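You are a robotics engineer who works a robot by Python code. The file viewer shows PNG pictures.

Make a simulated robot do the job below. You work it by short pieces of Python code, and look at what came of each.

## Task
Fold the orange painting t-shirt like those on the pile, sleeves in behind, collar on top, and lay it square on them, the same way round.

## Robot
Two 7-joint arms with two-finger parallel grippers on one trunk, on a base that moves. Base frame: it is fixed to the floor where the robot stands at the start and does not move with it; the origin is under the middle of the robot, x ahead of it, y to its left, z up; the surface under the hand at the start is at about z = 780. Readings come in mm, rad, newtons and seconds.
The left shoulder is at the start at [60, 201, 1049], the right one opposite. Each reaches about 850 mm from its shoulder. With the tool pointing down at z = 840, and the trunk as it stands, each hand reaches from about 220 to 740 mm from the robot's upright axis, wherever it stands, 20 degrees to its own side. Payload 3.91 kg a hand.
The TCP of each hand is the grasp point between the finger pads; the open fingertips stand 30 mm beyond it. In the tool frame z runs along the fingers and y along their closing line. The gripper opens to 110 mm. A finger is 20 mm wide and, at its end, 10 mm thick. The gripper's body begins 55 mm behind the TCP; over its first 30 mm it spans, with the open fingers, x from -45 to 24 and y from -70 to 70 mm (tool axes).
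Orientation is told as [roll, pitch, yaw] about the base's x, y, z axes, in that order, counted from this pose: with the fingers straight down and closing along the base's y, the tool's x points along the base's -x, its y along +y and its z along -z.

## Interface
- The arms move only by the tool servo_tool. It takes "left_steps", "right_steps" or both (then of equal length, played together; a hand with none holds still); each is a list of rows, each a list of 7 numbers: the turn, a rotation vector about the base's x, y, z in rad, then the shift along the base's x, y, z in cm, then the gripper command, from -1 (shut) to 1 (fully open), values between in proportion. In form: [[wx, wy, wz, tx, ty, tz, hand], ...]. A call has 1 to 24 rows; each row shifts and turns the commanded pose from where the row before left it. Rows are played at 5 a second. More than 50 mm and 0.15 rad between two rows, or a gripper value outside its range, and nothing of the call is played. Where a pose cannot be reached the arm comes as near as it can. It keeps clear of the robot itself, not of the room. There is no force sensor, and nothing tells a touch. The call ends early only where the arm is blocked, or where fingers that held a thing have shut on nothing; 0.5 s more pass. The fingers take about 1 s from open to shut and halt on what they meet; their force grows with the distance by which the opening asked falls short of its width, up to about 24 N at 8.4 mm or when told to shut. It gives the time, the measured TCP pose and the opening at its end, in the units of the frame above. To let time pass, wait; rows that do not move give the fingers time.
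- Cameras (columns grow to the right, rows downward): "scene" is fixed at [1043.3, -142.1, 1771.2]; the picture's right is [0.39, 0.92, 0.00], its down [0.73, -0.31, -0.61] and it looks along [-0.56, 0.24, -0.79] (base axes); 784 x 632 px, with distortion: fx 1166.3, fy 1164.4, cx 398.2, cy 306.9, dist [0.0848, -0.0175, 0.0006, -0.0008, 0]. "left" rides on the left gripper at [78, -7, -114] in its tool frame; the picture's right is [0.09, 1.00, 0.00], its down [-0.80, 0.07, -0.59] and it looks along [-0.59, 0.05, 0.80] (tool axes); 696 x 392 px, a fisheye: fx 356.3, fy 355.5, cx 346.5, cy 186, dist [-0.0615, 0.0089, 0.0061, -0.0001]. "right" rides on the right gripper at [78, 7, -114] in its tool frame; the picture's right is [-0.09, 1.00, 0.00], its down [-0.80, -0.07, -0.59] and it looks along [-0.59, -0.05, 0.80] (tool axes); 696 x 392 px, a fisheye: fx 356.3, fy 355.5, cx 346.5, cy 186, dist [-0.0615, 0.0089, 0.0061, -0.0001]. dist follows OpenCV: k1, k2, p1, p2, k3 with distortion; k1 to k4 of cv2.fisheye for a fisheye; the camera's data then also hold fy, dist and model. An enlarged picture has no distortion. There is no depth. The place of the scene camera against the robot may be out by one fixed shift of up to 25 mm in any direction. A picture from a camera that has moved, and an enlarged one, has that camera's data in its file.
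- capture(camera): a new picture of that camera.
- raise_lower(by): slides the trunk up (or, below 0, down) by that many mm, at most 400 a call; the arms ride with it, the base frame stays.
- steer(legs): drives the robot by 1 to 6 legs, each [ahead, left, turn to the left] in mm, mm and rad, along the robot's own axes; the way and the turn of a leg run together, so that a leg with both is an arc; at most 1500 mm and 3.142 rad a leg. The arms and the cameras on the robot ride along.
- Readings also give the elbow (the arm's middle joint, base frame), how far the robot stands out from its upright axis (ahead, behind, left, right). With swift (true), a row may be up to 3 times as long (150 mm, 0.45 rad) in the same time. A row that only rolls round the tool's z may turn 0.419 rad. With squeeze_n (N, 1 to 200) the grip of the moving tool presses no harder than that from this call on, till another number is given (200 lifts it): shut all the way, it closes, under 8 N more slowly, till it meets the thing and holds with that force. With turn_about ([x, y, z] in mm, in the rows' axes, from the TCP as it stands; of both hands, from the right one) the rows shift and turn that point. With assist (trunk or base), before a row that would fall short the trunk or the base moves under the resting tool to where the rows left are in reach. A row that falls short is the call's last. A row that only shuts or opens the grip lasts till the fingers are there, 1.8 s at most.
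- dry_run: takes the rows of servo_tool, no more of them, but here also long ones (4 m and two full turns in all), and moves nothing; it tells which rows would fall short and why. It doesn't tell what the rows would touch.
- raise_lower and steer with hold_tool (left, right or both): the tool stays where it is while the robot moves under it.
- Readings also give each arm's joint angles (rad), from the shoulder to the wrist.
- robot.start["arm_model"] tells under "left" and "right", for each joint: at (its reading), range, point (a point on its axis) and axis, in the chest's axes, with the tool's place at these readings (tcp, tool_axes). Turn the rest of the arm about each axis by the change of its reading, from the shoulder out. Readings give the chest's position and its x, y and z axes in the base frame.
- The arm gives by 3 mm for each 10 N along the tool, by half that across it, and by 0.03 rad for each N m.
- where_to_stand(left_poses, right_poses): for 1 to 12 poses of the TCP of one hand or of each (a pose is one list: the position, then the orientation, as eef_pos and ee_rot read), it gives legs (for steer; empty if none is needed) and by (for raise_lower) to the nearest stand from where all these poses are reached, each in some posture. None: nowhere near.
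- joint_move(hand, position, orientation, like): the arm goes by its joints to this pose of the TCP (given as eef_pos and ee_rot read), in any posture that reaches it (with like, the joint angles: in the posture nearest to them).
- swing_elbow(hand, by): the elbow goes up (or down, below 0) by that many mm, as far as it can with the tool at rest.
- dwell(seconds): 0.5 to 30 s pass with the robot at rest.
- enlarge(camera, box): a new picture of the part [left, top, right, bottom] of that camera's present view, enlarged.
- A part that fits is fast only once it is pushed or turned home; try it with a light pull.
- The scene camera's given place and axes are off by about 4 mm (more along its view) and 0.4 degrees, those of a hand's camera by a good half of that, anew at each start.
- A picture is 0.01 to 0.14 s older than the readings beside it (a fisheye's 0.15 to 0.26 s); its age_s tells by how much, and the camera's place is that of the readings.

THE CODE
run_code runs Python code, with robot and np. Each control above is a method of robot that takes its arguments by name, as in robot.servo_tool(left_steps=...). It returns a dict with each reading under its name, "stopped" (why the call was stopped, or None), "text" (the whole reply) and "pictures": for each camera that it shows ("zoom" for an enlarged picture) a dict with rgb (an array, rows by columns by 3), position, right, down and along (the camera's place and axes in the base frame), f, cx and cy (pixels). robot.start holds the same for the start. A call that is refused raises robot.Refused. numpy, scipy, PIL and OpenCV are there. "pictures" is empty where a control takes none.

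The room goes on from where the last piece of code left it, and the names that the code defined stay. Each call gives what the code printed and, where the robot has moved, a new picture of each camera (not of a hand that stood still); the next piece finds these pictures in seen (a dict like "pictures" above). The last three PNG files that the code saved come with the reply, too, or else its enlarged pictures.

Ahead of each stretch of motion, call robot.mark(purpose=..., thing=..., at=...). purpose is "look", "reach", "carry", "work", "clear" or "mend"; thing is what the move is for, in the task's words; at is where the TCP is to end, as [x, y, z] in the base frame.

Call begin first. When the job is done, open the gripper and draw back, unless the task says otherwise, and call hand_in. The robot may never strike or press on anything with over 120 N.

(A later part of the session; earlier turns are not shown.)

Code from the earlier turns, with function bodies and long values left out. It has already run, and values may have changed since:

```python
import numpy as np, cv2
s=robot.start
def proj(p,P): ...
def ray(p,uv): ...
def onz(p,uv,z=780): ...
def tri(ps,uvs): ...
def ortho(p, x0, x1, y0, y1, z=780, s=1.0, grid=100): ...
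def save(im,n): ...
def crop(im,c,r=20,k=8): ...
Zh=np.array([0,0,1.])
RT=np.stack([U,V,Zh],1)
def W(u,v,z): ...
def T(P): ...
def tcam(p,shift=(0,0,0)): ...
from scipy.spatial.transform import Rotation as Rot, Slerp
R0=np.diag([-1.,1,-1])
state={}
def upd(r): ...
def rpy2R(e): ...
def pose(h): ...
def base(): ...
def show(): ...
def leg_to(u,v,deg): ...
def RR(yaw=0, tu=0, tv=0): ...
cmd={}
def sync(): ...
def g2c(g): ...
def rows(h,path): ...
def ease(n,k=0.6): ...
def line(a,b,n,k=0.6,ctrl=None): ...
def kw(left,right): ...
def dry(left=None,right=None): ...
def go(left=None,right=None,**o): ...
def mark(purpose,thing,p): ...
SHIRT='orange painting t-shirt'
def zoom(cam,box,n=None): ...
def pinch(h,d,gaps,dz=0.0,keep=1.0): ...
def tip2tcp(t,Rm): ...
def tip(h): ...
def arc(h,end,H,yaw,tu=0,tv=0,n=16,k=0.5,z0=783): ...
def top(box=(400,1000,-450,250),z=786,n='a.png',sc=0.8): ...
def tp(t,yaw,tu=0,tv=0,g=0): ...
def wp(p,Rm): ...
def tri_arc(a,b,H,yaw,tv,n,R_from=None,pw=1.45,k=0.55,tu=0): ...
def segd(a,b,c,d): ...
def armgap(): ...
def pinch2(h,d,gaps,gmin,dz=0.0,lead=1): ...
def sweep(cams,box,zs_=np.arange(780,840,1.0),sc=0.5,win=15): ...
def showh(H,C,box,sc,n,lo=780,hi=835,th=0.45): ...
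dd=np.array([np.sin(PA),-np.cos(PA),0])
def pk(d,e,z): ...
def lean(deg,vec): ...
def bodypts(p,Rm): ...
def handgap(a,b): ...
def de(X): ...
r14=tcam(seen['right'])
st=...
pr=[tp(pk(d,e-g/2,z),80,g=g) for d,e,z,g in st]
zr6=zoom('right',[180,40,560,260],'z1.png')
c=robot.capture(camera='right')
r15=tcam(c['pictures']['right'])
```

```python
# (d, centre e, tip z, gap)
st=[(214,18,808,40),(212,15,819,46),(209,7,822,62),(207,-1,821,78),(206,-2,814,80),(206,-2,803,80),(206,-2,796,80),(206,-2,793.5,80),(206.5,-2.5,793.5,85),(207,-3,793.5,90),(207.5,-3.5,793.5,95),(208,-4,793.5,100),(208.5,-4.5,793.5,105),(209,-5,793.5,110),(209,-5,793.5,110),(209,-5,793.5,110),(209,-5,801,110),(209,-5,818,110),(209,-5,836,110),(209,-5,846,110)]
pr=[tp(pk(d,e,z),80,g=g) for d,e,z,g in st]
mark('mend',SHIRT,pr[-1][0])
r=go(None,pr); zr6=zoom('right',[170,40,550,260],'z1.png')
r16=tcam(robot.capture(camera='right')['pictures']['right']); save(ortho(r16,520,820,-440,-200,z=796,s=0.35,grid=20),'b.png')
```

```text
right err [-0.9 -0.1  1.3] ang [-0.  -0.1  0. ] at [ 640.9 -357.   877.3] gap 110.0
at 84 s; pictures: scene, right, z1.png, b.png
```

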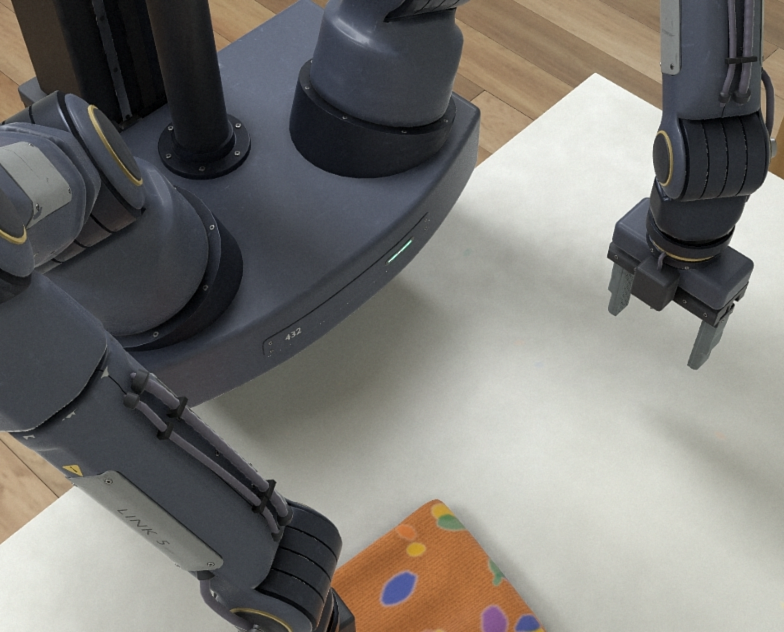

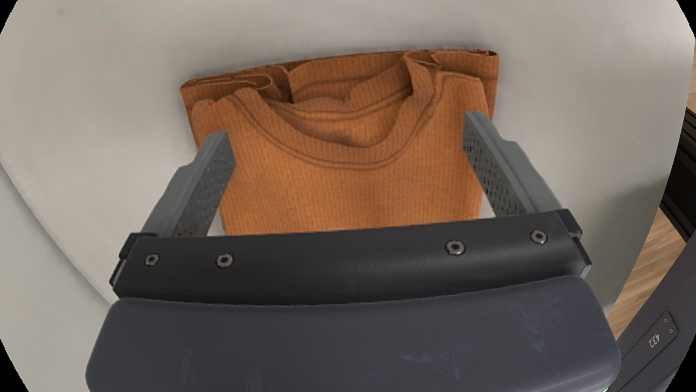

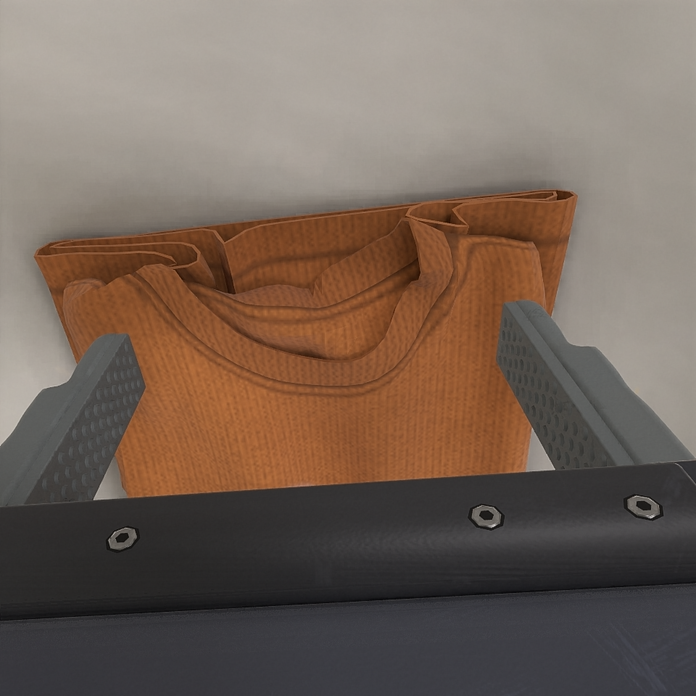

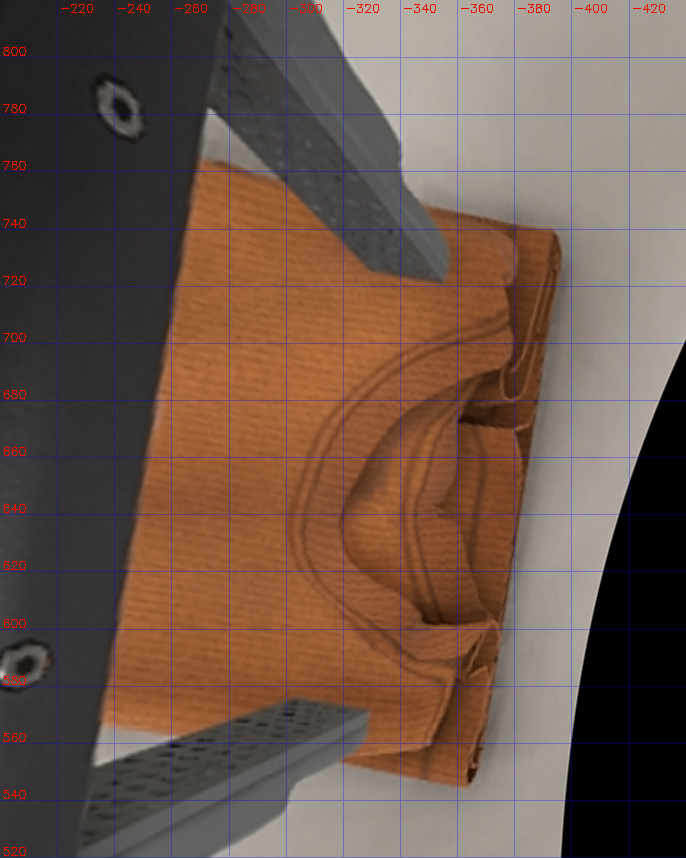

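```python
lg=leg_to(30,-200,0); print(lg)
mark('reach',SHIRT,cmd['right'][0])
r=upd(robot.steer(legs=[lg],hold_tool='right')); print(r['stopped']); show(); sync()
zr6=zoom('right',[170,40,550,260],'z1.png')
r17=tcam(robot.capture(camera='right')['pictures']['right']); save(ortho(r17,520,820,-440,-200,z=796,s=0.35,grid=20),'b.png')
```

```text
[-209.3089726421926, -131.43649541195418, 0.0036803987067014488]
None
left [446.2 -40.2 930.8] rpy [ -0.1   0.  -90.5] gap 78.2 elbow [ 302.   78. 1389.]
right [ 644.2 -359.6  876.3] rpy [ 0.   0.  79.5] gap 110.0 elbow [ 401. -474. 1246.]
base (array([  36.75011264, -195.94356132]), np.float64(-0.6119417694109761)) chest z 1128.7 stopped None t 89.5
at 90 s; pictures: scene, right, left, z1.png, b.png
```

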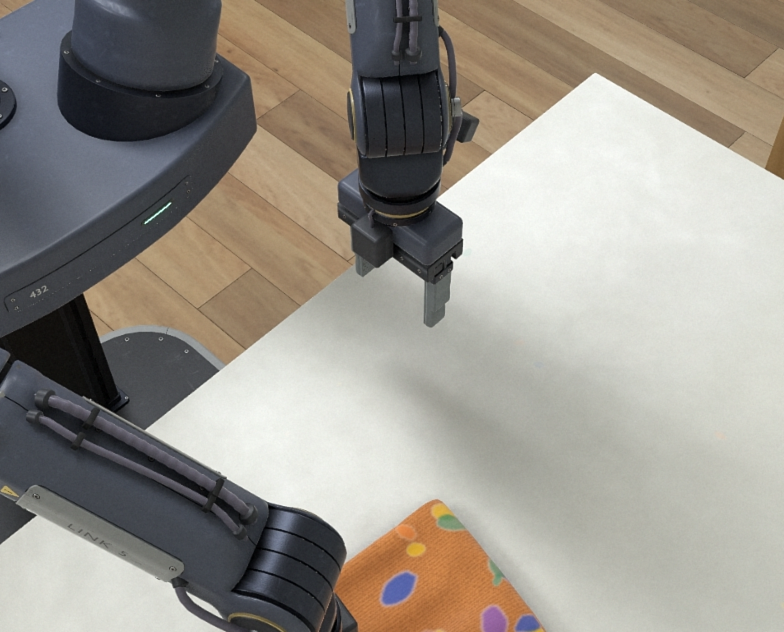

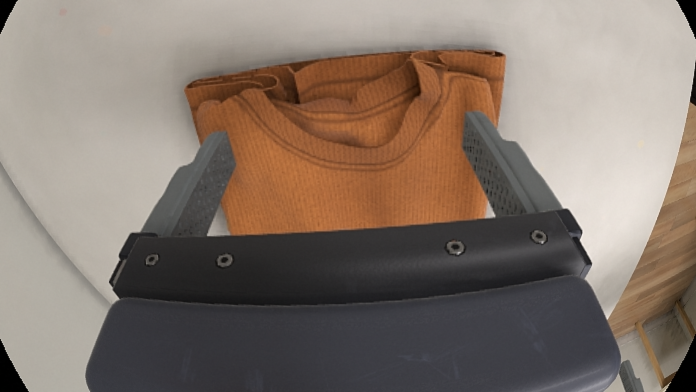

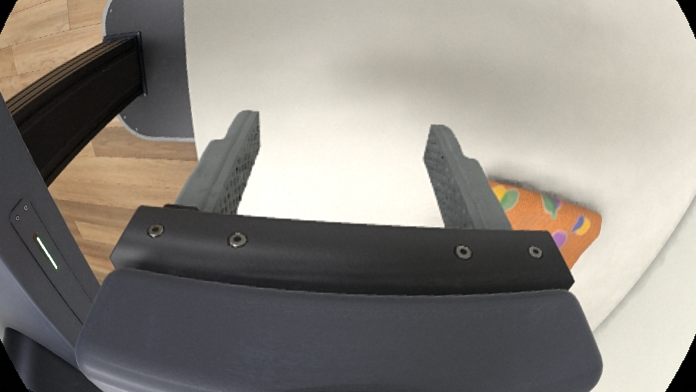

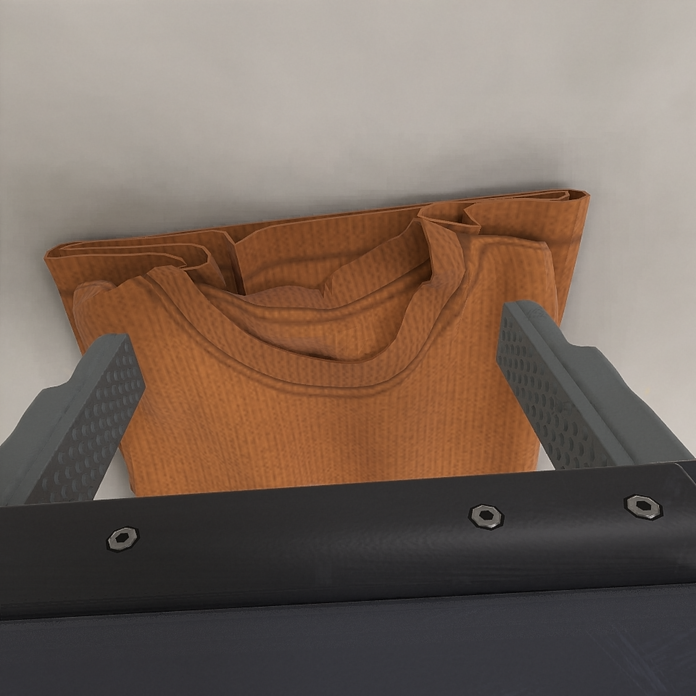

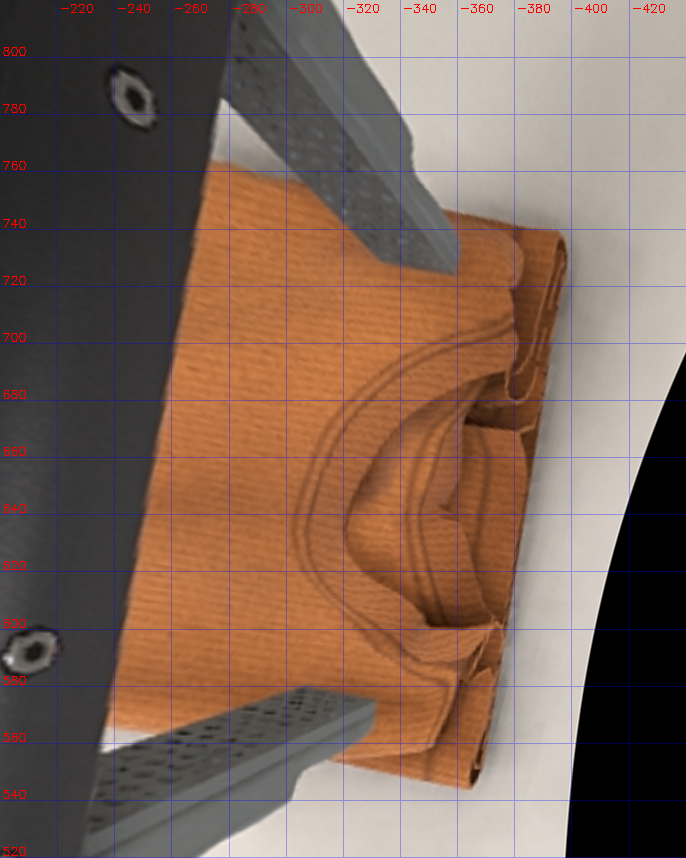

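```python
l17=tcam(seen['left']); print('edge',onz(l17,[(185,10),(189,80),(195,150),(199,178)],780).round(1))
hc=onz(zr6,[(44,256),(590,196)],787); print(hc.round(1)); HC=hc.mean(0); ev=(hc[0]-hc[1]); ang=np.degrees(np.arctan2(ev[1],ev[0])); print(HC,ang)
Pp=HC-90*dd
pr=line(cmd['right'],tp([Pp[0],Pp[1],793],90+ang,g=110),8,k=0.9,ctrl=[Pp[0],Pp[1],890])
print(np.array([p[0] for p in pr]).round())
mark('reach',SHIRT,pr[-1][0])
r=go(None,pr)
```

```text
edge [[ 316.1    3.1  780. ]
 [ 315.8  -58.3  780. ]
 [ 312.9 -127.5  780. ]
 [ 311.9 -159.4  780. ]]
[[ 743.8 -393.9  787. ]
 [ 539.7 -360.2  787. ]]
[ 641.72475553 -377.0594251   787.        ] -9.366128426233988
[[ 645. -353.  877.]
 [ 648. -339.  879.]
 [ 651. -322.  877.]
 [ 654. -306.  870.]
 [ 656. -296.  857.]
 [ 657. -290.  842.]
 [ 657. -289.  829.]
 [ 657. -288.  823.]]
right err [0.4 0.2 1.2] ang [ 0.   0.  -0.1] at [ 657.8 -288.3  824.2] gap 110.0
at 92 s; pictures: scene, right
```

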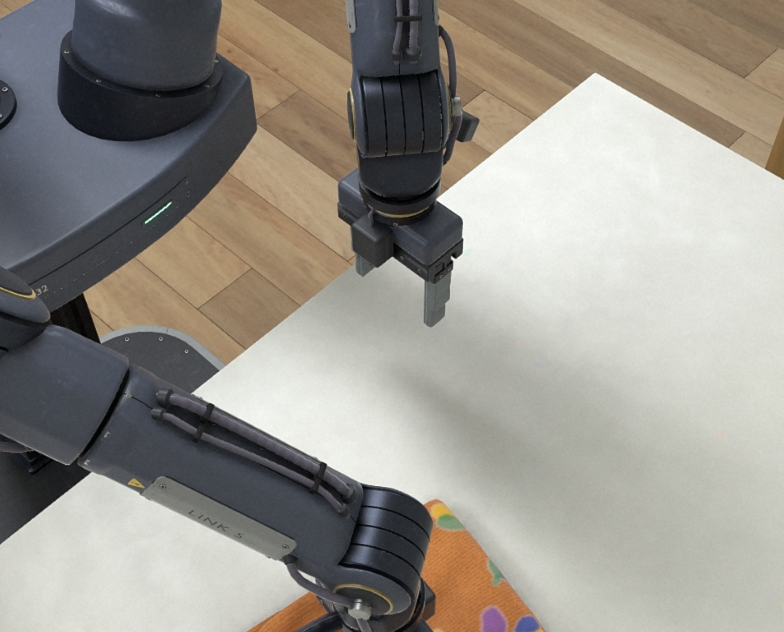

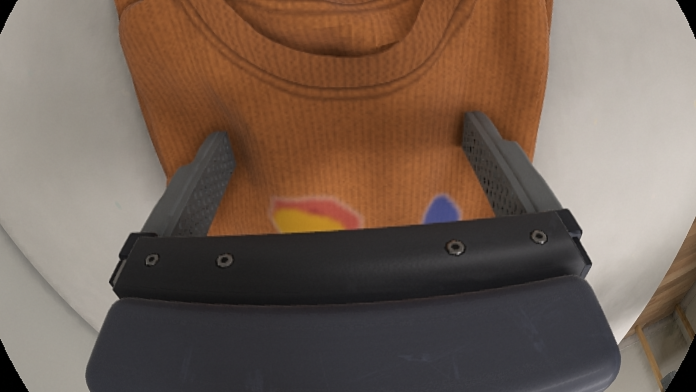

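```python
y0=90+ang; pr=[tp([Pp[0],Pp[1],790.5],y0,g=110),tp([Pp[0],Pp[1],790],y0,g=110)]
A=np.array([Pp[0],Pp[1],790]); B=np.array([361,-275,790.]); Cc=np.array([560,-305,790.])
for t in ease(22,0.8):
    t=min(t,1); p=(1-t)**2*A+2*t*(1-t)*Cc+t*t*B; s_=min(1,t/0.85); s_=s_*(1.15-0.15*s_)
    pr.append(tp(p,y0*(1-s_),g=110))
t=robot.dry_run(**kw(None,pr))['text']; print(t, np.linalg.norm(np.array(rows('right',pr))[:,:3],axis=1).max())
if t.startswith('every'):
    mark('carry',SHIRT,pr[-1][0])
    r=go(None,pr); show(); St=top(box=(220,600,-450,-50),z=795,sc=0.5)
```

```text
every row is in reach 0.10827257961328617
right err [1.  0.7 1.6] ang [-0.5 -0.3 -0.1] at [ 362.  -274.3  821.6] gap 110.0
left [446.1 -39.6 930.8] rpy [ -0.1   0.  -90.5] gap 78.2 elbow [ 302.   78. 1388.]
right [ 362.  -274.3  821.6] rpy [-0.5 -0.3 -0.1] gap 110.0 elbow [ 336. -294. 1338.]
base (array([  36.78902503, -195.85144277]), np.float64(-0.6119417694109761)) chest z 1128.3 stopped None t 96.7
at 97 s; pictures: scene, right, a.png
```

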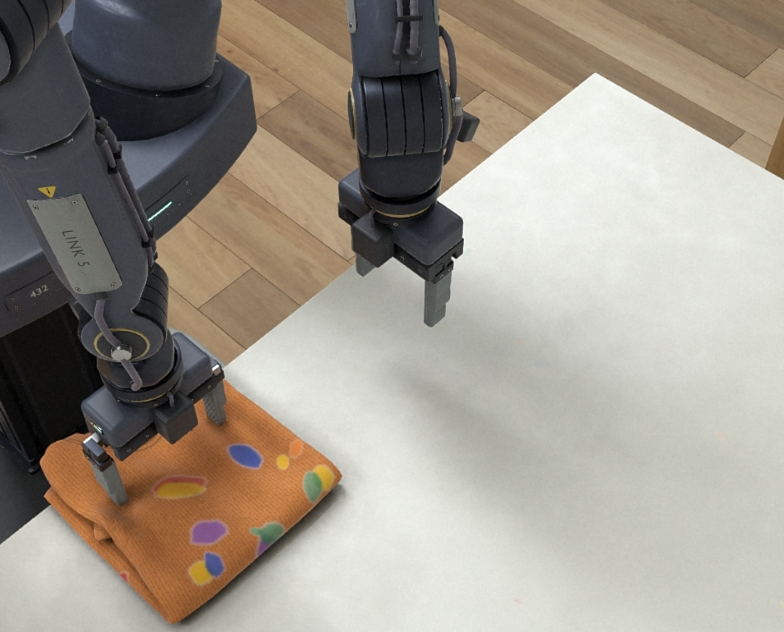

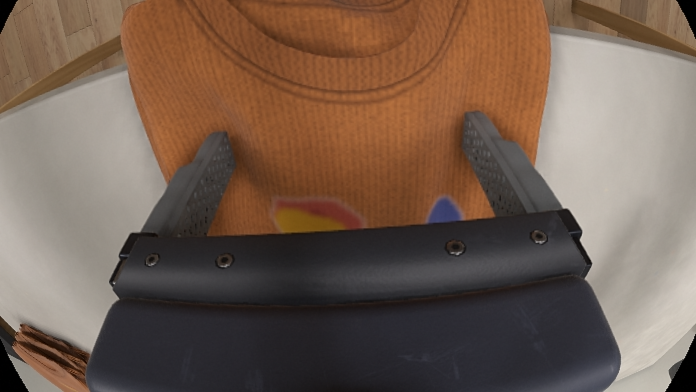

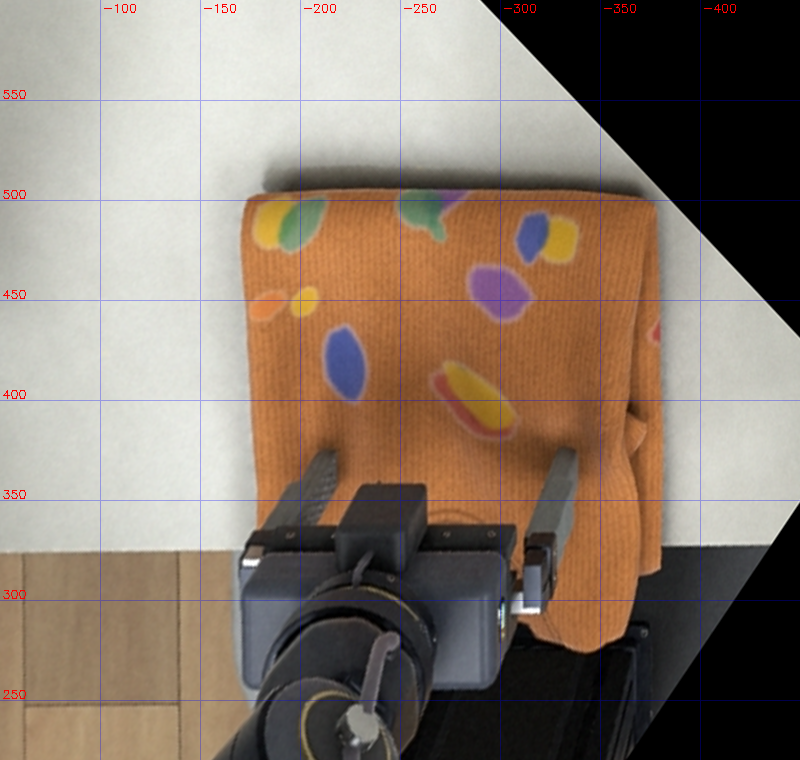

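```python
P18=dict(seen); r18=tcam(seen['right'])
zs=zoom('scene',[10,400,190,560],'z1.png'); zr9=zoom('right',[100,0,580,130],'z2.png')
print('edge',onz(r18,[(20,106),(120,68),(552,35),(680,53)],780).round(1))
zt=zoom('right',[0,0,130,130],'z3.png')
```

```text
edge [[ 310.4 -497.6  780. ]
 [ 311.1 -389.9  780. ]
 [ 315.  -169.2  780. ]
 [ 310.9  -56.2  780. ]]
at 98 s; pictures: z1.png, z2.png, z3.png
```

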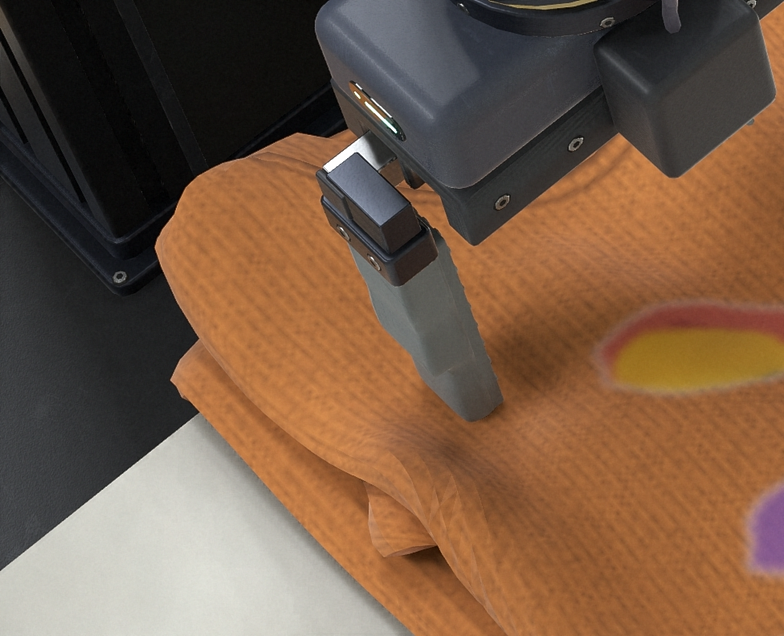

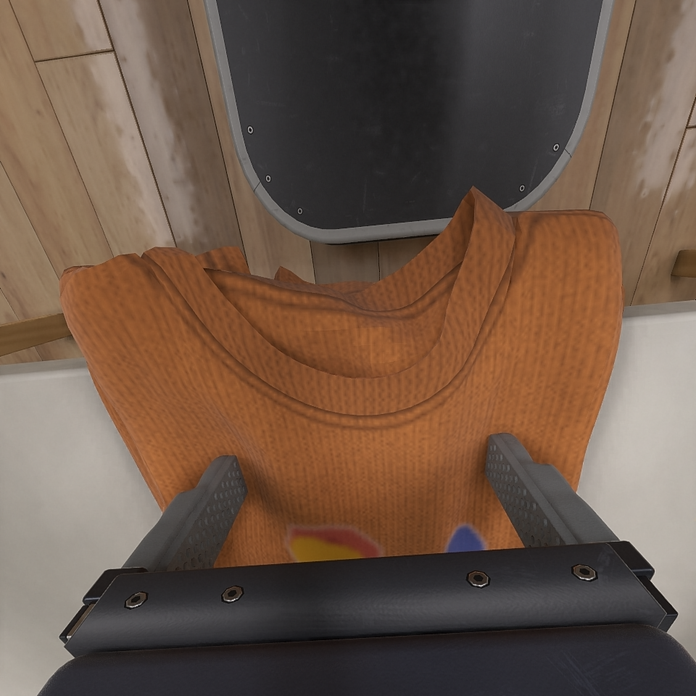

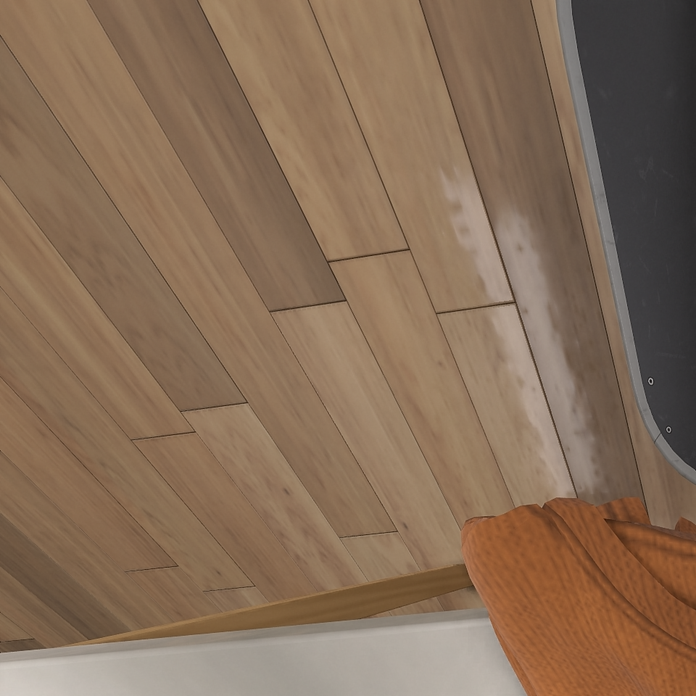

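```python
l18=tcam(robot.capture(camera='left')['pictures']['left']); print(proj(l18,[[290,-175,770],[313,-175,780],[400,-175,790]]))
zl9=zoom('left',[120,130,340,260],'z1.png')
```

```text
[[185.91949585 184.20918382]
 [202.5778255  191.5751091 ]
 [285.47605567 204.40801457]]
at 98 s; pictures: z1.png
```

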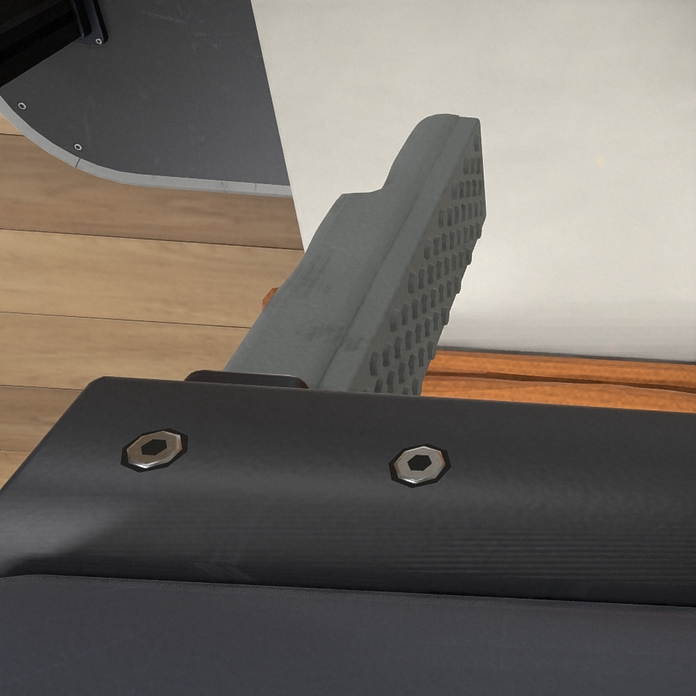

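```python
def onv(c,px,v):
    r_=ray(c,px); o=c['position']; return o+r_*((v-o[1])/r_[:,1])[:,None]
print(onv(zl9,[(263,302),(272,288)],-173).round(1), onv(zs,[(171,380),(183,397)],-378).round(1))
pr=line(cmd['right'],tp([361,-275,860],0,g=110),5,k=0.9)
mark('clear',SHIRT,pr[-1][0])
r=go(None,pr); St=top(box=(220,600,-450,-50),z=795,sc=0.5)
```

```text
[[ 288.4 -173.   765.5]
 [ 288.1 -173.   756.3]] [[ 308.2 -378.   782.3]
 [ 311.2 -378.   777.7]]
right err [-0.  -0.2  0.3] ang [-0.3 -0.1 -0.1] at [ 361.  -275.2  890.3] gap 110.0
at 100 s; pictures: scene, right, a.png
```

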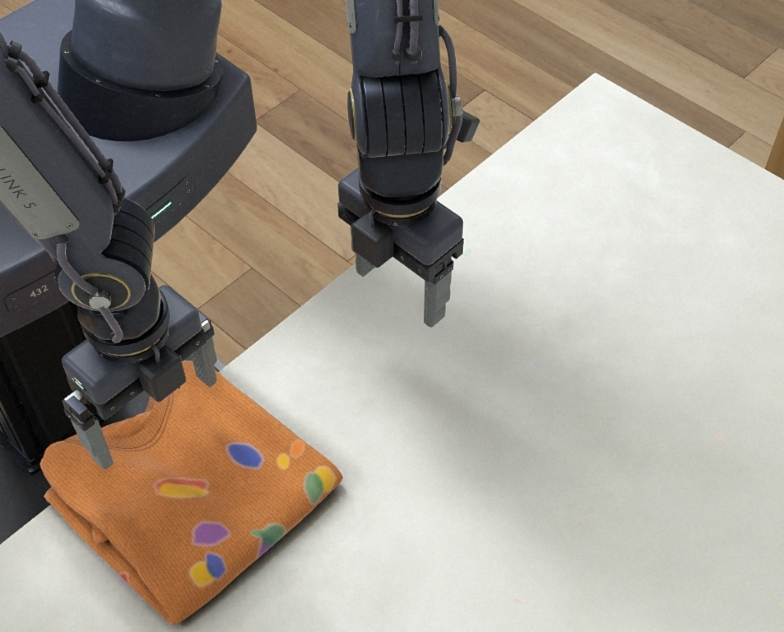

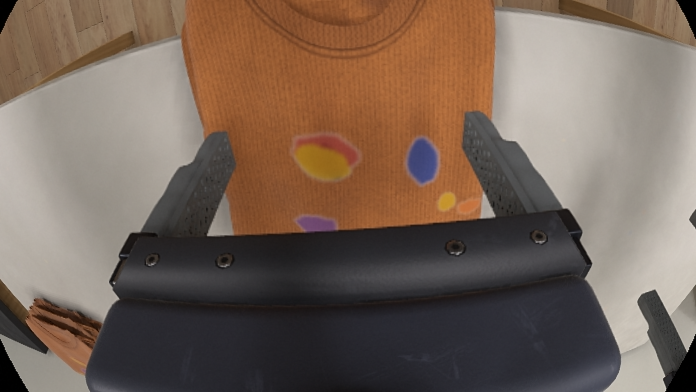

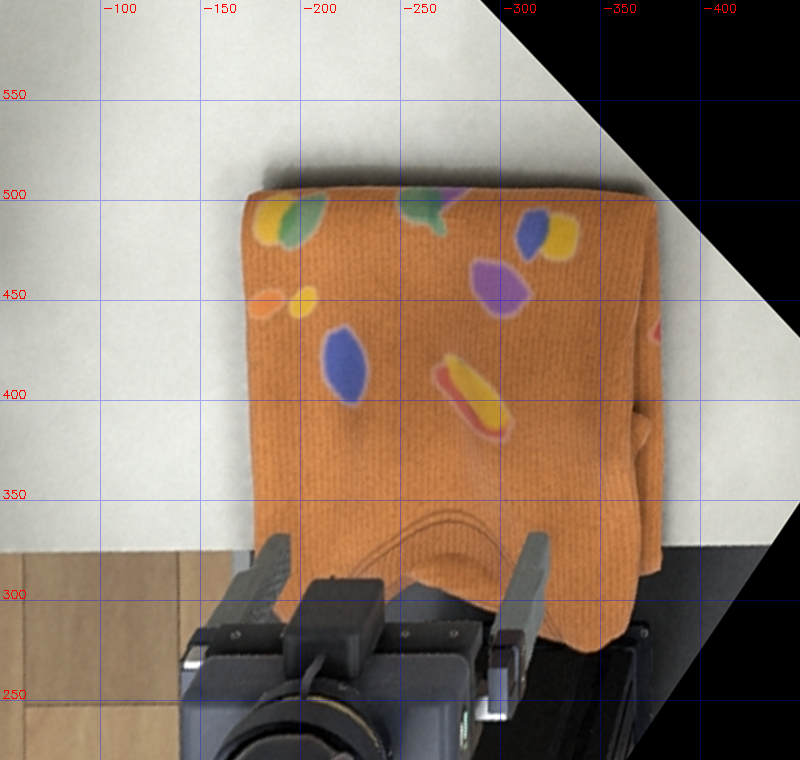

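```python
lg=leg_to(-275,-275,0); print(lg)
mark('reach',SHIRT,[50,-354,890])
r=upd(robot.steer(legs=[lg])); print(r['stopped']); show(); sync()
print(state['left_joint angles'],state['right_joint angles'])
```

```text
[-311.3633921164298, -80.81282039449894, 0.010680398706701455]
None
left [ 138.9 -116.1  930.1] rpy [ -0.2   0.  -90.4] gap 78.2 elbow [  -6.    0. 1387.]
right [  54.2 -351.9  889.3] rpy [-0.3  0.   0. ] gap 110.0 elbow [ -14. -418. 1393.]
base (array([-270.42203204, -276.02728957]), np.float64(-0.7838291079502233)) chest z 1128.3 stopped None t 102.2
[-0.082, 0.648, 0.038, 2.007, -0.656, 0.637, -0.892] [-0.637, 0.833, -0.281, 2.197, -0.396, 0.302, 0.806]
at 102 s; pictures: scene, right, left
```

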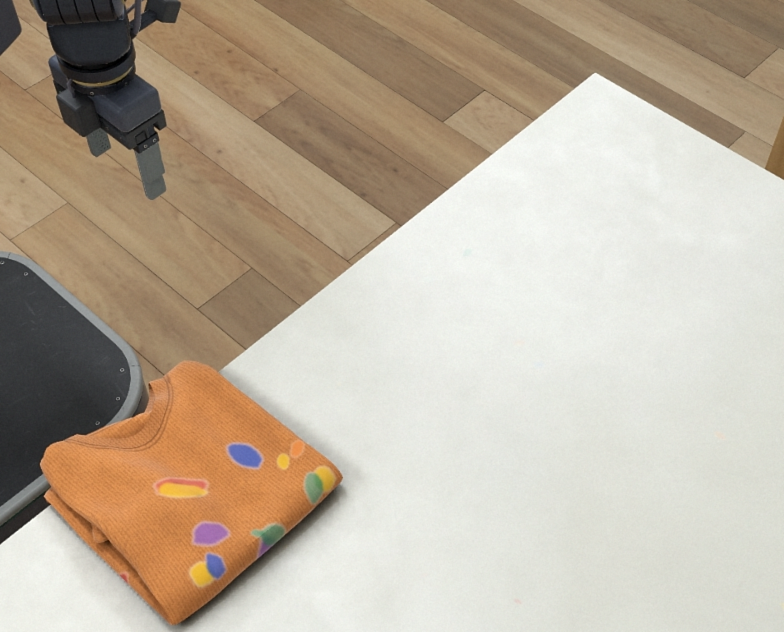

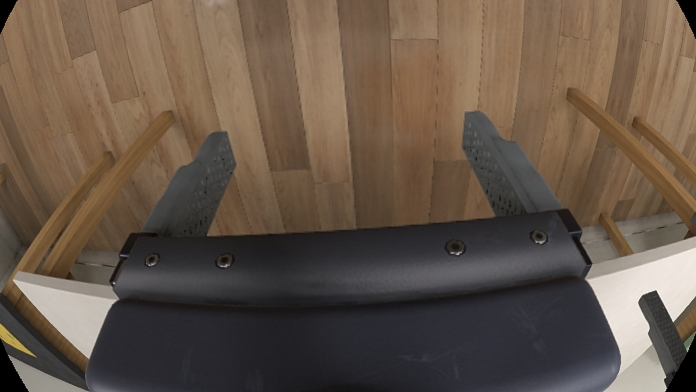

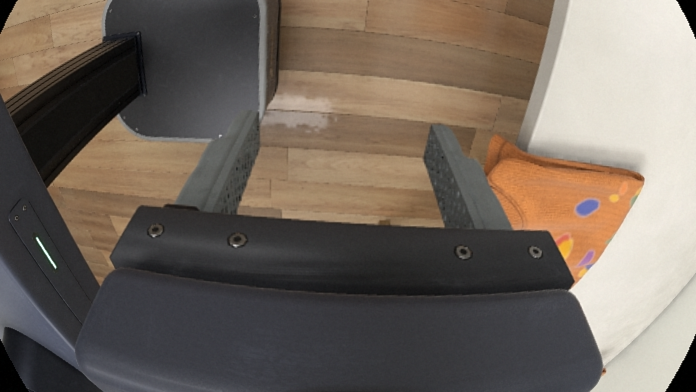

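```python
P19=dict(seen); r19=tcam(seen['right']); l19=tcam(seen['left'])
print('feet',onz(r19,[(170,113),(108,153),(570,90),(637,119)],0).round())
print('edge top',onz(l19,[(569,5),(527,150)],780).round(1),'corner',onz(r19,[(14,277)],780).round())
zl10=zoom('left',[470,100,590,220],'z1.png')
gl=tp([238,-200,778],-90,tu=-82,g=90); gr=tp([238,-348,778],90,tu=-82,g=90)
pl=line(cmd['left'],gl,19,k=0.5,ctrl=[215,-170,880]); pr=line(cmd['right'],gr,19,k=0.5,ctrl=[190,-360,870])
print(np.linalg.norm(np.array(rows('right',pr))[:,:3],axis=1).max(),[round(handgap(a,b)) for a,b in zip(pl,pr)])
for pa in(pl,pr): print([ (bodypts(p[0],p[1])[:,0].max().round()) for p in pa])
print(robot.dry_run(**kw(pl,pr))['text'])
```

```text
feet [[  357.  -982.     0.]
 [  470. -1347.     0.]
 [  367.   396.     0.]
 [  473.   813.     0.]]
edge top [[ 317.1  -30.5  780. ]
 [ 315.2 -175.8  780. ]] corner [[  303. -1013.   780.]]
0.136076602862154 [111, 101, 91, 80, 69, 58, 50, 43, 34, 29, 26, 24, 23, 25, 29, 35, 41, 46, 51]
[np.float64(213.0), np.float64(215.0), np.float64(218.0), np.float64(226.0), np.float64(234.0), np.float64(241.0), np.float64(248.0), np.float64(253.0), np.float64(258.0), np.float64(261.0), np.float64(262.0), np.float64(263.0), np.float64(262.0), np.float64(260.0), np.float64(258.0), np.float64(255.0), np.float64(252.0), np.float64(249.0), np.float64(246.0)]
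[np.float64(108.0), np.float64(118.0), np.float64(129.0), np.float64(140.0), np.float64(151.0), np.float64(162.0), np.float64(172.0), np.float64(189.0), np.float64(203.0), np.float64(216.0), np.float64(226.0), np.float64(235.0), np.float64(241.0), np.float64(245.0), np.float64(247.0), np.float64(248.0), np.float64(248.0), np.float64(247.0), np.float64(246.0)]
left hand would fall short: row 10, 11 (row 10: the arm would meet the other arm; short by 7.0 mm and 0.052 rad; another posture of the arm reaches the last pose; with assist the robot looks for a place from which the rows are in reach)
at 102 s; pictures: scene, z1.png
```

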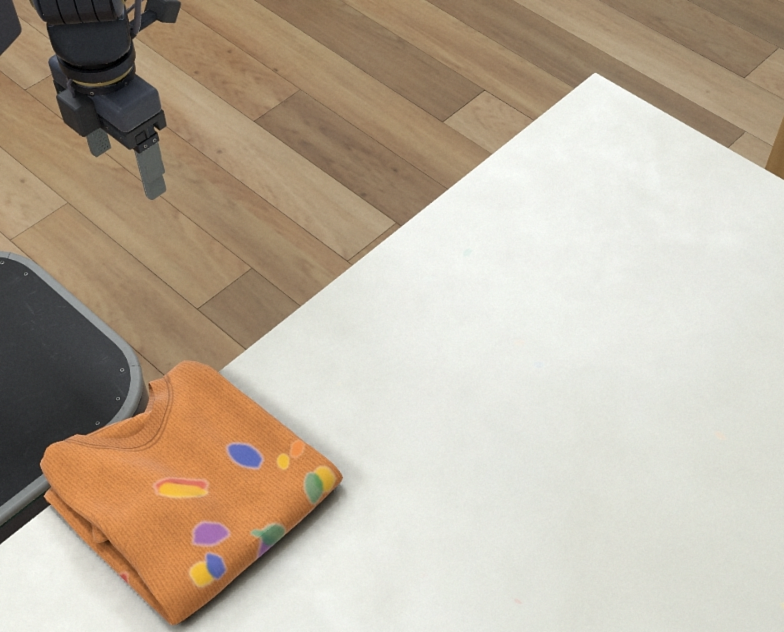

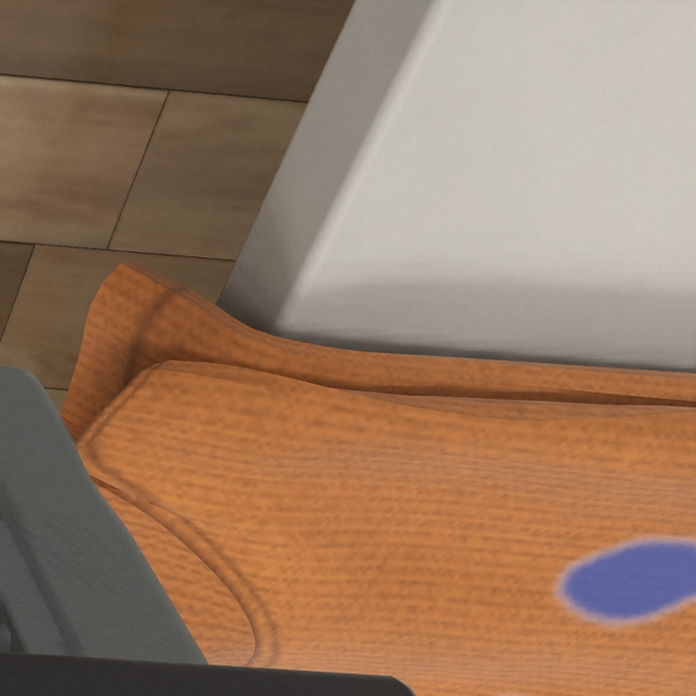

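```python
def onu(c,px,u):
    r_=ray(c,px); o=c['position']; return o+r_*((u-o[0])/r_[:,0])[:,None]
print('top edge',onz(zl10,[(447,5),(283,330)],780).round(1),'lower',onu(zl10,[(353,0),(217,303)],314).round(1))
print('hem corner',onv(zl10,[(126,263),(250,326)],-174).round(1))
gl=tp([228,-196,778],-90,tu=-82,g=90); gr=tp([228,-352,778],90,tu=-82,g=90)
pl=line(cmd['left'],gl,19,k=0.5,ctrl=[195,-125,870]); pr=line(cmd['right'],gr,19,k=0.5,ctrl=[180,-400,870])
print([round(handgap(a,b)) for a,b in zip(pl,pr)])
t=robot.dry_run(**kw(pl,pr))['text']; print(t)
```

```text
top edge [[ 318.4 -106.   780. ]
 [ 317.2 -177.5  780. ]] lower [[ 314.  -112.1  758.3]
 [ 314.  -183.2  757.9]]
hem corner [[ 288.  -174.   759.6]
 [ 305.6 -174.   785.9]]
[116, 112, 107, 102, 97, 92, 87, 82, 74, 68, 64, 61, 58, 56, 56, 56, 57, 58, 59]
left hand would fall short: row 10, 11, 12, 14 (row 10: the arm would meet the other arm; short by 7.0 mm and 0.052 rad; another posture of the arm reaches the last pose; with assist the robot looks for a place from which the rows are in reach)
at 102 s; pictures: scene
```

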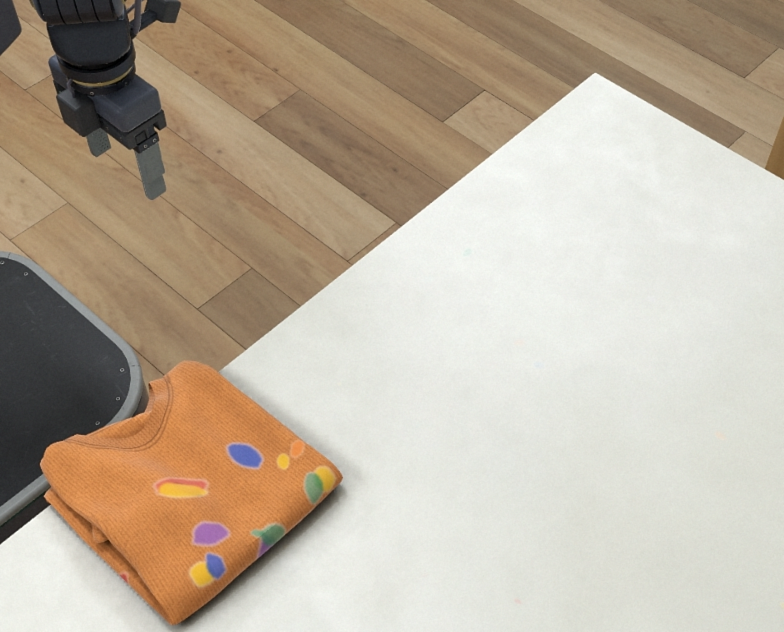

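```python
def Rz(d): return Rot.from_euler('z',d,degrees=True).as_matrix()
def Ry(d): return Rot.from_euler('y',d,degrees=True).as_matrix()
TOE=15
def RH(h,pitch,head=0):   # pitch: degrees the fingers point below level
    s_=-1 if h=='left' else 1
    return Rz(head)@Ry(pitch)@Rz(s_*TOE)@RR(90*s_,tu=-90)
def hp(h,t,pitch,g,head=0):
    Rm=RH(h,pitch,head); return (tip2tcp(t,Rm),Rm,g)
print((RH('left',8)@R0).round(2))
gl=hp('left',[232,-190,778],5,90); gr=hp('right',[232,-358,778],5,90)
pl=line(cmd['left'],gl,20,k=0.5,ctrl=[195,-110,870]); pr=line(cmd['right'],gr,20,k=0.5,ctrl=[180,-430,870])
print([round(handgap(a,b)) for a,b in zip(pl,pr)],np.linalg.norm(np.array(rows('right',pr))[:,:3],axis=1).max(),np.linalg.norm(np.array(rows('left',pl))[:,:3],axis=1).max())
for pa in(pl,pr): print(max(bodypts(p[0],p[1])[:,0].max().round() for p in pa))
t=robot.dry_run(**kw(pl,pr))['text']; print(t)
el=[hp('left',[310,-200,750],0,90),hp('left',[310,-200,790],0,0),hp('left',[330,-200,1000],30,0),hp('left',[330,-200,1130],45,0)]
er=[hp('right',[310,-348,750],0,90),hp('right',[310,-348,790],0,0),hp('right',[330,-348,1000],30,0),hp('right',[330,-348,1130],45,0)]
print(robot.dry_run(**kw(pl+el,pr+er))['text'])
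```

```text
[[ 0.26  0.14  0.96]
 [ 0.97  0.   -0.26]
 [-0.04  0.99 -0.13]]
[119, 120, 120, 121, 122, 123, 125, 127, 130, 134, 138, 140, 141, 141, 139, 137, 134, 131, 128, 125] 0.1407469253281378 0.09649382277831815
252.0
241.0
left hand would fall short: row 10, 11, 13 (row 10: the arm would meet the other arm; short by 6.0 mm and 0.052 rad; another posture of the arm reaches the last pose; with assist the robot looks for a place from which the rows are in reach)
left hand would fall short: row 10, 11, 13 (row 10: the arm would meet the other arm; short by 6.0 mm and 0.052 rad; another posture of the arm reaches the last pose; with assist the robot looks for a place from which the rows are in reach)
at 102 s; pictures: scene
```

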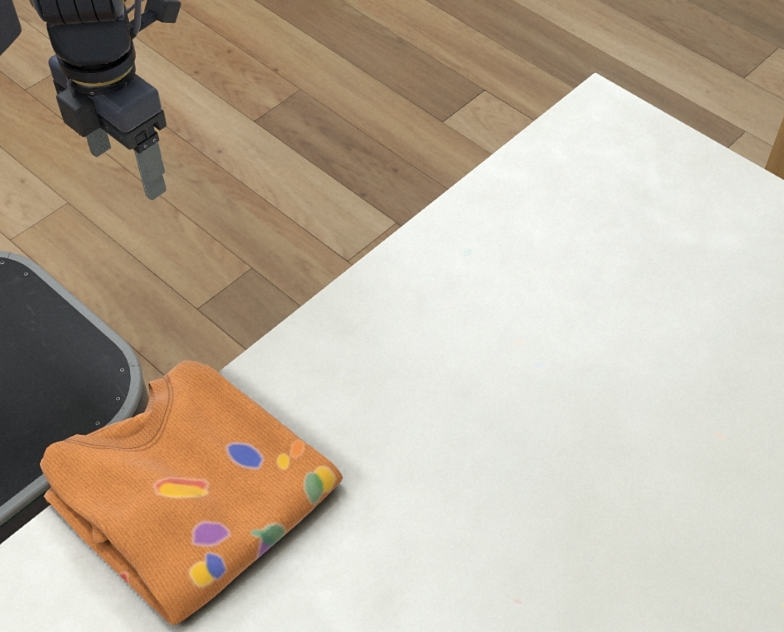

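```python
def line2(a,b,n,ctrl,k=0.5,rot_end=1.0):
    sl=Slerp([0,1],Rot.from_matrix([a[1],b[1]])); out=[]; A=np.asarray(a[0],float);B=np.asarray(b[0],float)
    for t in ease(n,k):
        t=min(t,1.0); p=(1-t)**2*A+2*t*(1-t)*np.asarray(ctrl,float)+t*t*B
        out.append((p,sl(min(1,t/rot_end)).as_matrix(),a[2]+(b[2]-a[2])*t))
    return out
for w in(60,140,220):
    pl=line2(cmd['left'],gl,20,[195,-110+w,870]); pr=line2(cmd['right'],gr,20,[180,-430-w,870])
    print(w,robot.dry_run(**kw(pl,pr))['text'][:130])
print('L only',robot.dry_run(**kw(pl,None))['text'][:200]); print('R only',robot.dry_run(**kw(None,pr))['text'][:200])
AM=s['arm_model']
def fk(h,q):
    m=AM[h]; pts=np.array(m['point'],float); ax=np.array(m['axis'],float); Rc=np.eye(3); tc=np.zeros(3); out=[]
    for i in range(7):
        p=Rc@pts[i]+tc; a=Rc@ax[i]; out.append(p)
        Ri=Rot.from_rotvec(a/np.linalg.norm(a)*(q[i]-m['at'][i])).as_matrix(); Rc=Ri@Rc; tc=Ri@(tc-p)+p
    tcp=Rc@np.array(m['tcp'])+tc; Rt_=Rc@np.array(m['tool_axes']).T
    C=np.array(state['chest axes']).T; o=np.array(state['chest position'])
    f=lambda x:T(C@x+o)
    return np.array([f(x) for x in out]),f(tcp),RT.T@C@Rt_@R0
for h in('left','right'):
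    J,p,Rm=fk(h,state[h+'_joint angles']); print(h,p.round(),J[3].round(),pose(h)[0].round())
from scipy.optimize import least_squares
def ik(h,P,Rm,q0,elb=None,w=0.02):
    rg=np.array(AM[h]['range'])
    def res(q):
        J,p,Q=fk(h,q); e=[(p-P)/10,Rot.from_matrix(Q@Rm.T).as_rotvec()*30,w*(q-q0)]
        if elb is not None: e.append((J[3]-elb)*0.002)
        return np.concatenate(e)
    r_=least_squares(res,np.clip(q0,rg[:,0]+.02,rg[:,1]-.02),bounds=(rg[:,0]+.01,rg[:,1]-.01)); J,p,Q=fk(h,r_.x); return r_.x,J[3],np.linalg.norm(p-P)
for h,pa in(('left',line2(cmd['left'],gl,20,[195,-110,870])),('right',line2(cmd['right'],gr,20,[180,-430,870]))):
    q=np.array(state[h+'_joint angles'])
    for i,(P,Rm,g) in enumerate(pa):
        q,el_,e=ik(h,P,Rm,q)
        if i%2: print(h,i+1,q.round(2),el_.round(),round(e,1))
```

```text
60 left hand would fall short: row 10 (row 10: the arm would meet the other arm; short by 6.0 mm and 0.052 rad; another posture of th
140 every row is in reach
220 every row is in reach
L only every row is in reach
R only every row is in reach
left [ 137. -117.  931.] [  -5.    0. 1387.] [ 139. -116.  930.]
right [  53. -352.  890.] [ -12. -417. 1393.] [  54. -352.  889.]
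left 2 [-0.11  0.65 -0.02  2.05 -0.74  0.5  -0.83] [  -4.   -6. 1389.] 0.0
left 4 [-0.23  0.68 -0.19  2.11 -0.89  0.27 -0.69] [  -2.  -32. 1392.] 0.0
left 6 [-0.56  0.83 -0.61  2.17 -0.81 -0.14 -0.67] [   2. -122. 1388.] 0.0
left 8 [-0.68  1.05 -0.79  2.23 -0.55 -0.53 -0.81] [  17. -192. 1350.] 0.0
left 10 [-0.69  1.25 -0.8   2.25 -0.3  -0.88 -0.91] [  37. -232. 1297.] 0.0
left 12 [-0.65  1.44 -0.75  2.22 -0.09 -1.18 -0.99] [  55. -254. 1238.] 0.0
left 14 [-0.61  1.61 -0.68  2.14  0.09 -1.42 -1.04] [  65. -264. 1182.] 0.0
left 16 [-0.57  1.74 -0.62  2.03  0.22 -1.6  -1.09] [  69. -266. 1135.] 0.0
left 18 [-0.54  1.85 -0.59  1.92  0.31 -1.72 -1.13] [  67. -266. 1098.] 0.0
left 20 [-0.52  1.92 -0.57  1.82  0.36 -1.79 -1.16] [  64. -265. 1073.] 0.0
right 2 [-0.74  0.88 -0.39  2.19 -0.47  0.24  0.81] [ -21. -388. 1391.] 0.0
right 4 [-0.9   0.98 -0.56  2.2  -0.54  0.12  0.82] [ -38. -337. 1381.] 0.0
right 6 [-1.09  1.18 -0.77  2.22 -0.53 -0.09  0.8 ] [ -67. -263. 1345.] 0.0
right 8 [-1.26  1.48 -0.92  2.23 -0.41 -0.33  0.75] [-107. -188. 1267.] 0.0
right 10 [-1.39  1.83 -0.99  2.22 -0.2  -0.54  0.69] [-152. -146. 1158.] 0.0
right 12 [-1.44  2.05 -0.93  2.18  0.21 -0.67  0.39] [-170. -145. 1084.] 0.0
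right 14 [-1.26  2.05 -0.81  2.1   0.6  -0.95 -0.18] [-120. -156. 1080.] 0.0
right 16 [-1.06  2.05 -0.74  2.    0.7  -1.26 -0.52] [ -63. -179. 1072.] 0.0
right 18 [-0.87  2.05 -0.7   1.9   0.65 -1.51 -0.77] [ -18. -210. 1061.] 0.0
right 20 [-0.74  2.05 -0.67  1.81  0.56 -1.67 -0.95] [  11. -237. 1051.] 0.0
at 102 s; pictures: scene
```

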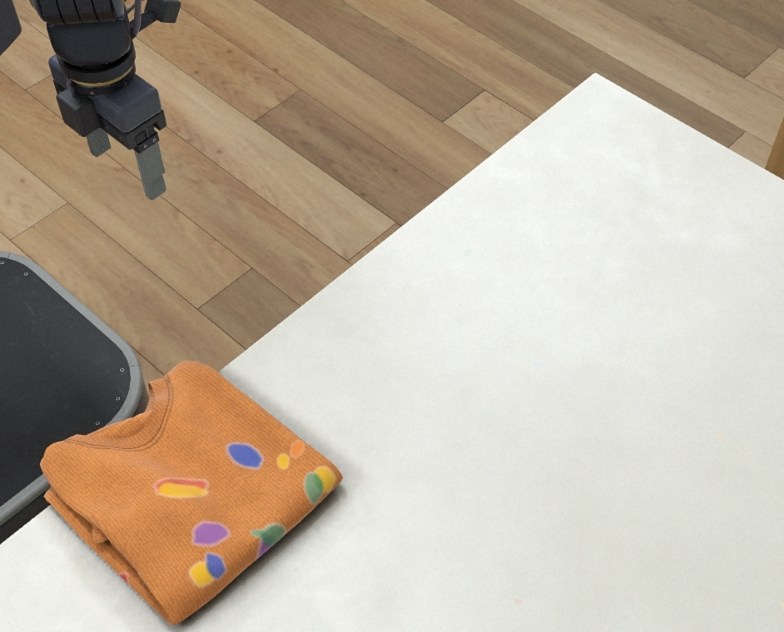

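```python
def scan(h,P,Rm,label):
    sg=1 if h=='left' else -1; sh=fk(h,state[h+'_joint angles'])[0][1]; wr=P+Rm@[0,0,205.]
    for sw in(20,45,70,95):
        ax=(wr-sh)/np.linalg.norm(wr-sh); up=Zh-ax*(Zh@ax); up/=np.linalg.norm(up); side=np.cross(up,ax)*sg
        el=(sh+wr)/2+np.sqrt(max(325**2-np.linalg.norm(wr-sh)**2/4,1))*(up*np.cos(np.radians(sw))+side*np.sin(np.radians(sw)))
        best=None
        for q0 in([0.5,1.0,0.8,1.8,-2.0,1.2,0.5],[0.2,0.8,0.3,1.9,-1.2,0.8,-0.5]):
            q,e_,err=ik(h,P,Rm,np.array(q0),el,w=0.003)
            c=err+np.linalg.norm(e_-el)/20
            if best is None or c<best[0]: best=(c,q,e_,err)
        print(label,h,sw,best[1].round(2),best[2].round(),round(best[3],1))
for TOE in(0,):
    for h,v in(('left',-200),('right',-348)):
        for lab,t_,pi in(('clamp',[310,v,785],0),('lift',[330,v,1120],40),('lay',[400,v,858],22)):
            P,Rm,_=hp(h,t_,pi,0); scan(h,P,Rm,lab)
```

```text
clamp left 20 [-0.24  1.76 -0.23  1.56 -2.85  1.69  1.49] [ 112. -174. 1094.] 0.0
clamp left 45 [-0.24  1.76 -0.23  1.56 -2.85  1.69  1.49] [ 112. -174. 1094.] 0.0
clamp left 70 [-0.24  1.77 -0.23  1.56 -2.85  1.69  1.49] [ 112. -174. 1094.] 0.0
clamp left 95 [-0.24  1.77 -0.23  1.56 -2.85  1.69  1.49] [ 112. -174. 1094.] 0.1
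lift left 20 [-0.41  0.49  0.02  1.79 -1.47  0.56 -0.09] [ -61.  -34. 1430.] 0.0
lift left 45 [ 0.15  0.63  0.79  1.79 -1.72  0.92 -0.1 ] [ -11.   46. 1375.] 0.0
lift left 70 [ 0.4   0.91  1.26  1.79 -1.93  1.26 -0.2 ] [  39.   91. 1288.] 0.0
lift left 95 [ 0.45  1.23  1.58  1.79 -2.16  1.57 -0.36] [  79.   92. 1186.] 0.0
lay left 20 [-0.15  1.3  -0.03  1.62 -2.82  0.99  1.15] [ 112.  -93. 1231.] 0.0
lay left 45 [-0.05  1.3   0.1   1.61 -2.85  1.02  1.02] [ 116.  -62. 1218.] 0.1
lay left 70 [-0.05  1.3   0.11  1.61 -2.85  1.02  1.02] [ 117.  -61. 1218.] 0.1
lay left 95 [-0.04  1.3   0.11  1.61 -2.85  1.02  1.02] [ 117.  -60. 1217.] 0.2
clamp right 20 [-0.26  1.77 -0.22  1.54 -2.85  1.67  1.48] [ 107. -377. 1094.] 0.0
clamp right 45 [-0.26  1.77 -0.22  1.54 -2.85  1.67  1.48] [ 107. -377. 1094.] 0.0
clamp right 70 [-0.26  1.77 -0.22  1.54 -2.85  1.67  1.48] [ 107. -377. 1094.] 0.0
clamp right 95 [-0.26  1.77 -0.22  1.54 -2.85  1.67  1.48] [ 107. -377. 1094.] 0.1
lift right 20 [-0.43  0.52  0.03  1.77 -1.46  0.56 -0.1 ] [ -62. -514. 1428.] 0.0
lift right 45 [ 0.12  0.65  0.78  1.77 -1.72  0.91 -0.11] [ -12. -594. 1373.] 0.0
lift right 70 [ 0.36  0.92  1.25  1.77 -1.93  1.25 -0.2 ] [  37. -638. 1287.] 0.0
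lift right 95 [ 0.42  1.24  1.57  1.77 -2.17  1.57 -0.37] [  77. -639. 1186.] 0.0
lay right 20 [-0.18  1.31 -0.03  1.59 -2.81  0.98  1.14] [ 108. -456. 1229.] 0.0
lay right 45 [-0.05  1.32  0.14  1.59 -2.85  1.02  0.99] [ 113. -494. 1213.] 0.0
lay right 70 [-0.05  1.32  0.14  1.59 -2.85  1.02  0.98] [ 113. -495. 1213.] 0.1
lay right 95 [-0.04  1.32  0.15  1.59 -2.85  1.02  0.98] [ 113. -496. 1212.] 0.2
at 102 s; pictures: none, as the robot has not moved
```

```python
TOE=12
gl=hp('left',[235,-192,778],5,90); gr=hp('right',[235,-356,778],5,90)
for w in(110,150):
    pl=line2(cmd['left'],gl,18,[195,-110+w,870],k=0.4); pr=line2(cmd['right'],gr,18,[180,-430-w,870],k=0.4)
    seq=[([312,745],0,90),([311,790],0,0),([340,930],15,0),([380,1080],25,0),([520,1060],30,0),([400,858],22,0)]
    el=[hp('left',[p[0],-200,p[1]],pi,g) for p,pi,g in seq]; er=[hp('right',[p[0],-348,p[1]],pi,g) for p,pi,g in seq]
    print(w,np.linalg.norm(np.array(rows('right',pr))[:,:3],axis=1).max(),np.linalg.norm(np.array(rows('right',pr))[:,3:6],axis=1).max(),robot.dry_run(**kw(pl+el,pr+er))['text'])
```

```text
110 0.1472696538570043 1.862763483727282 every row is in reach
150 0.1472696538570043 2.0951000865057203 every row is in reach
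at 102 s; pictures: scene
```

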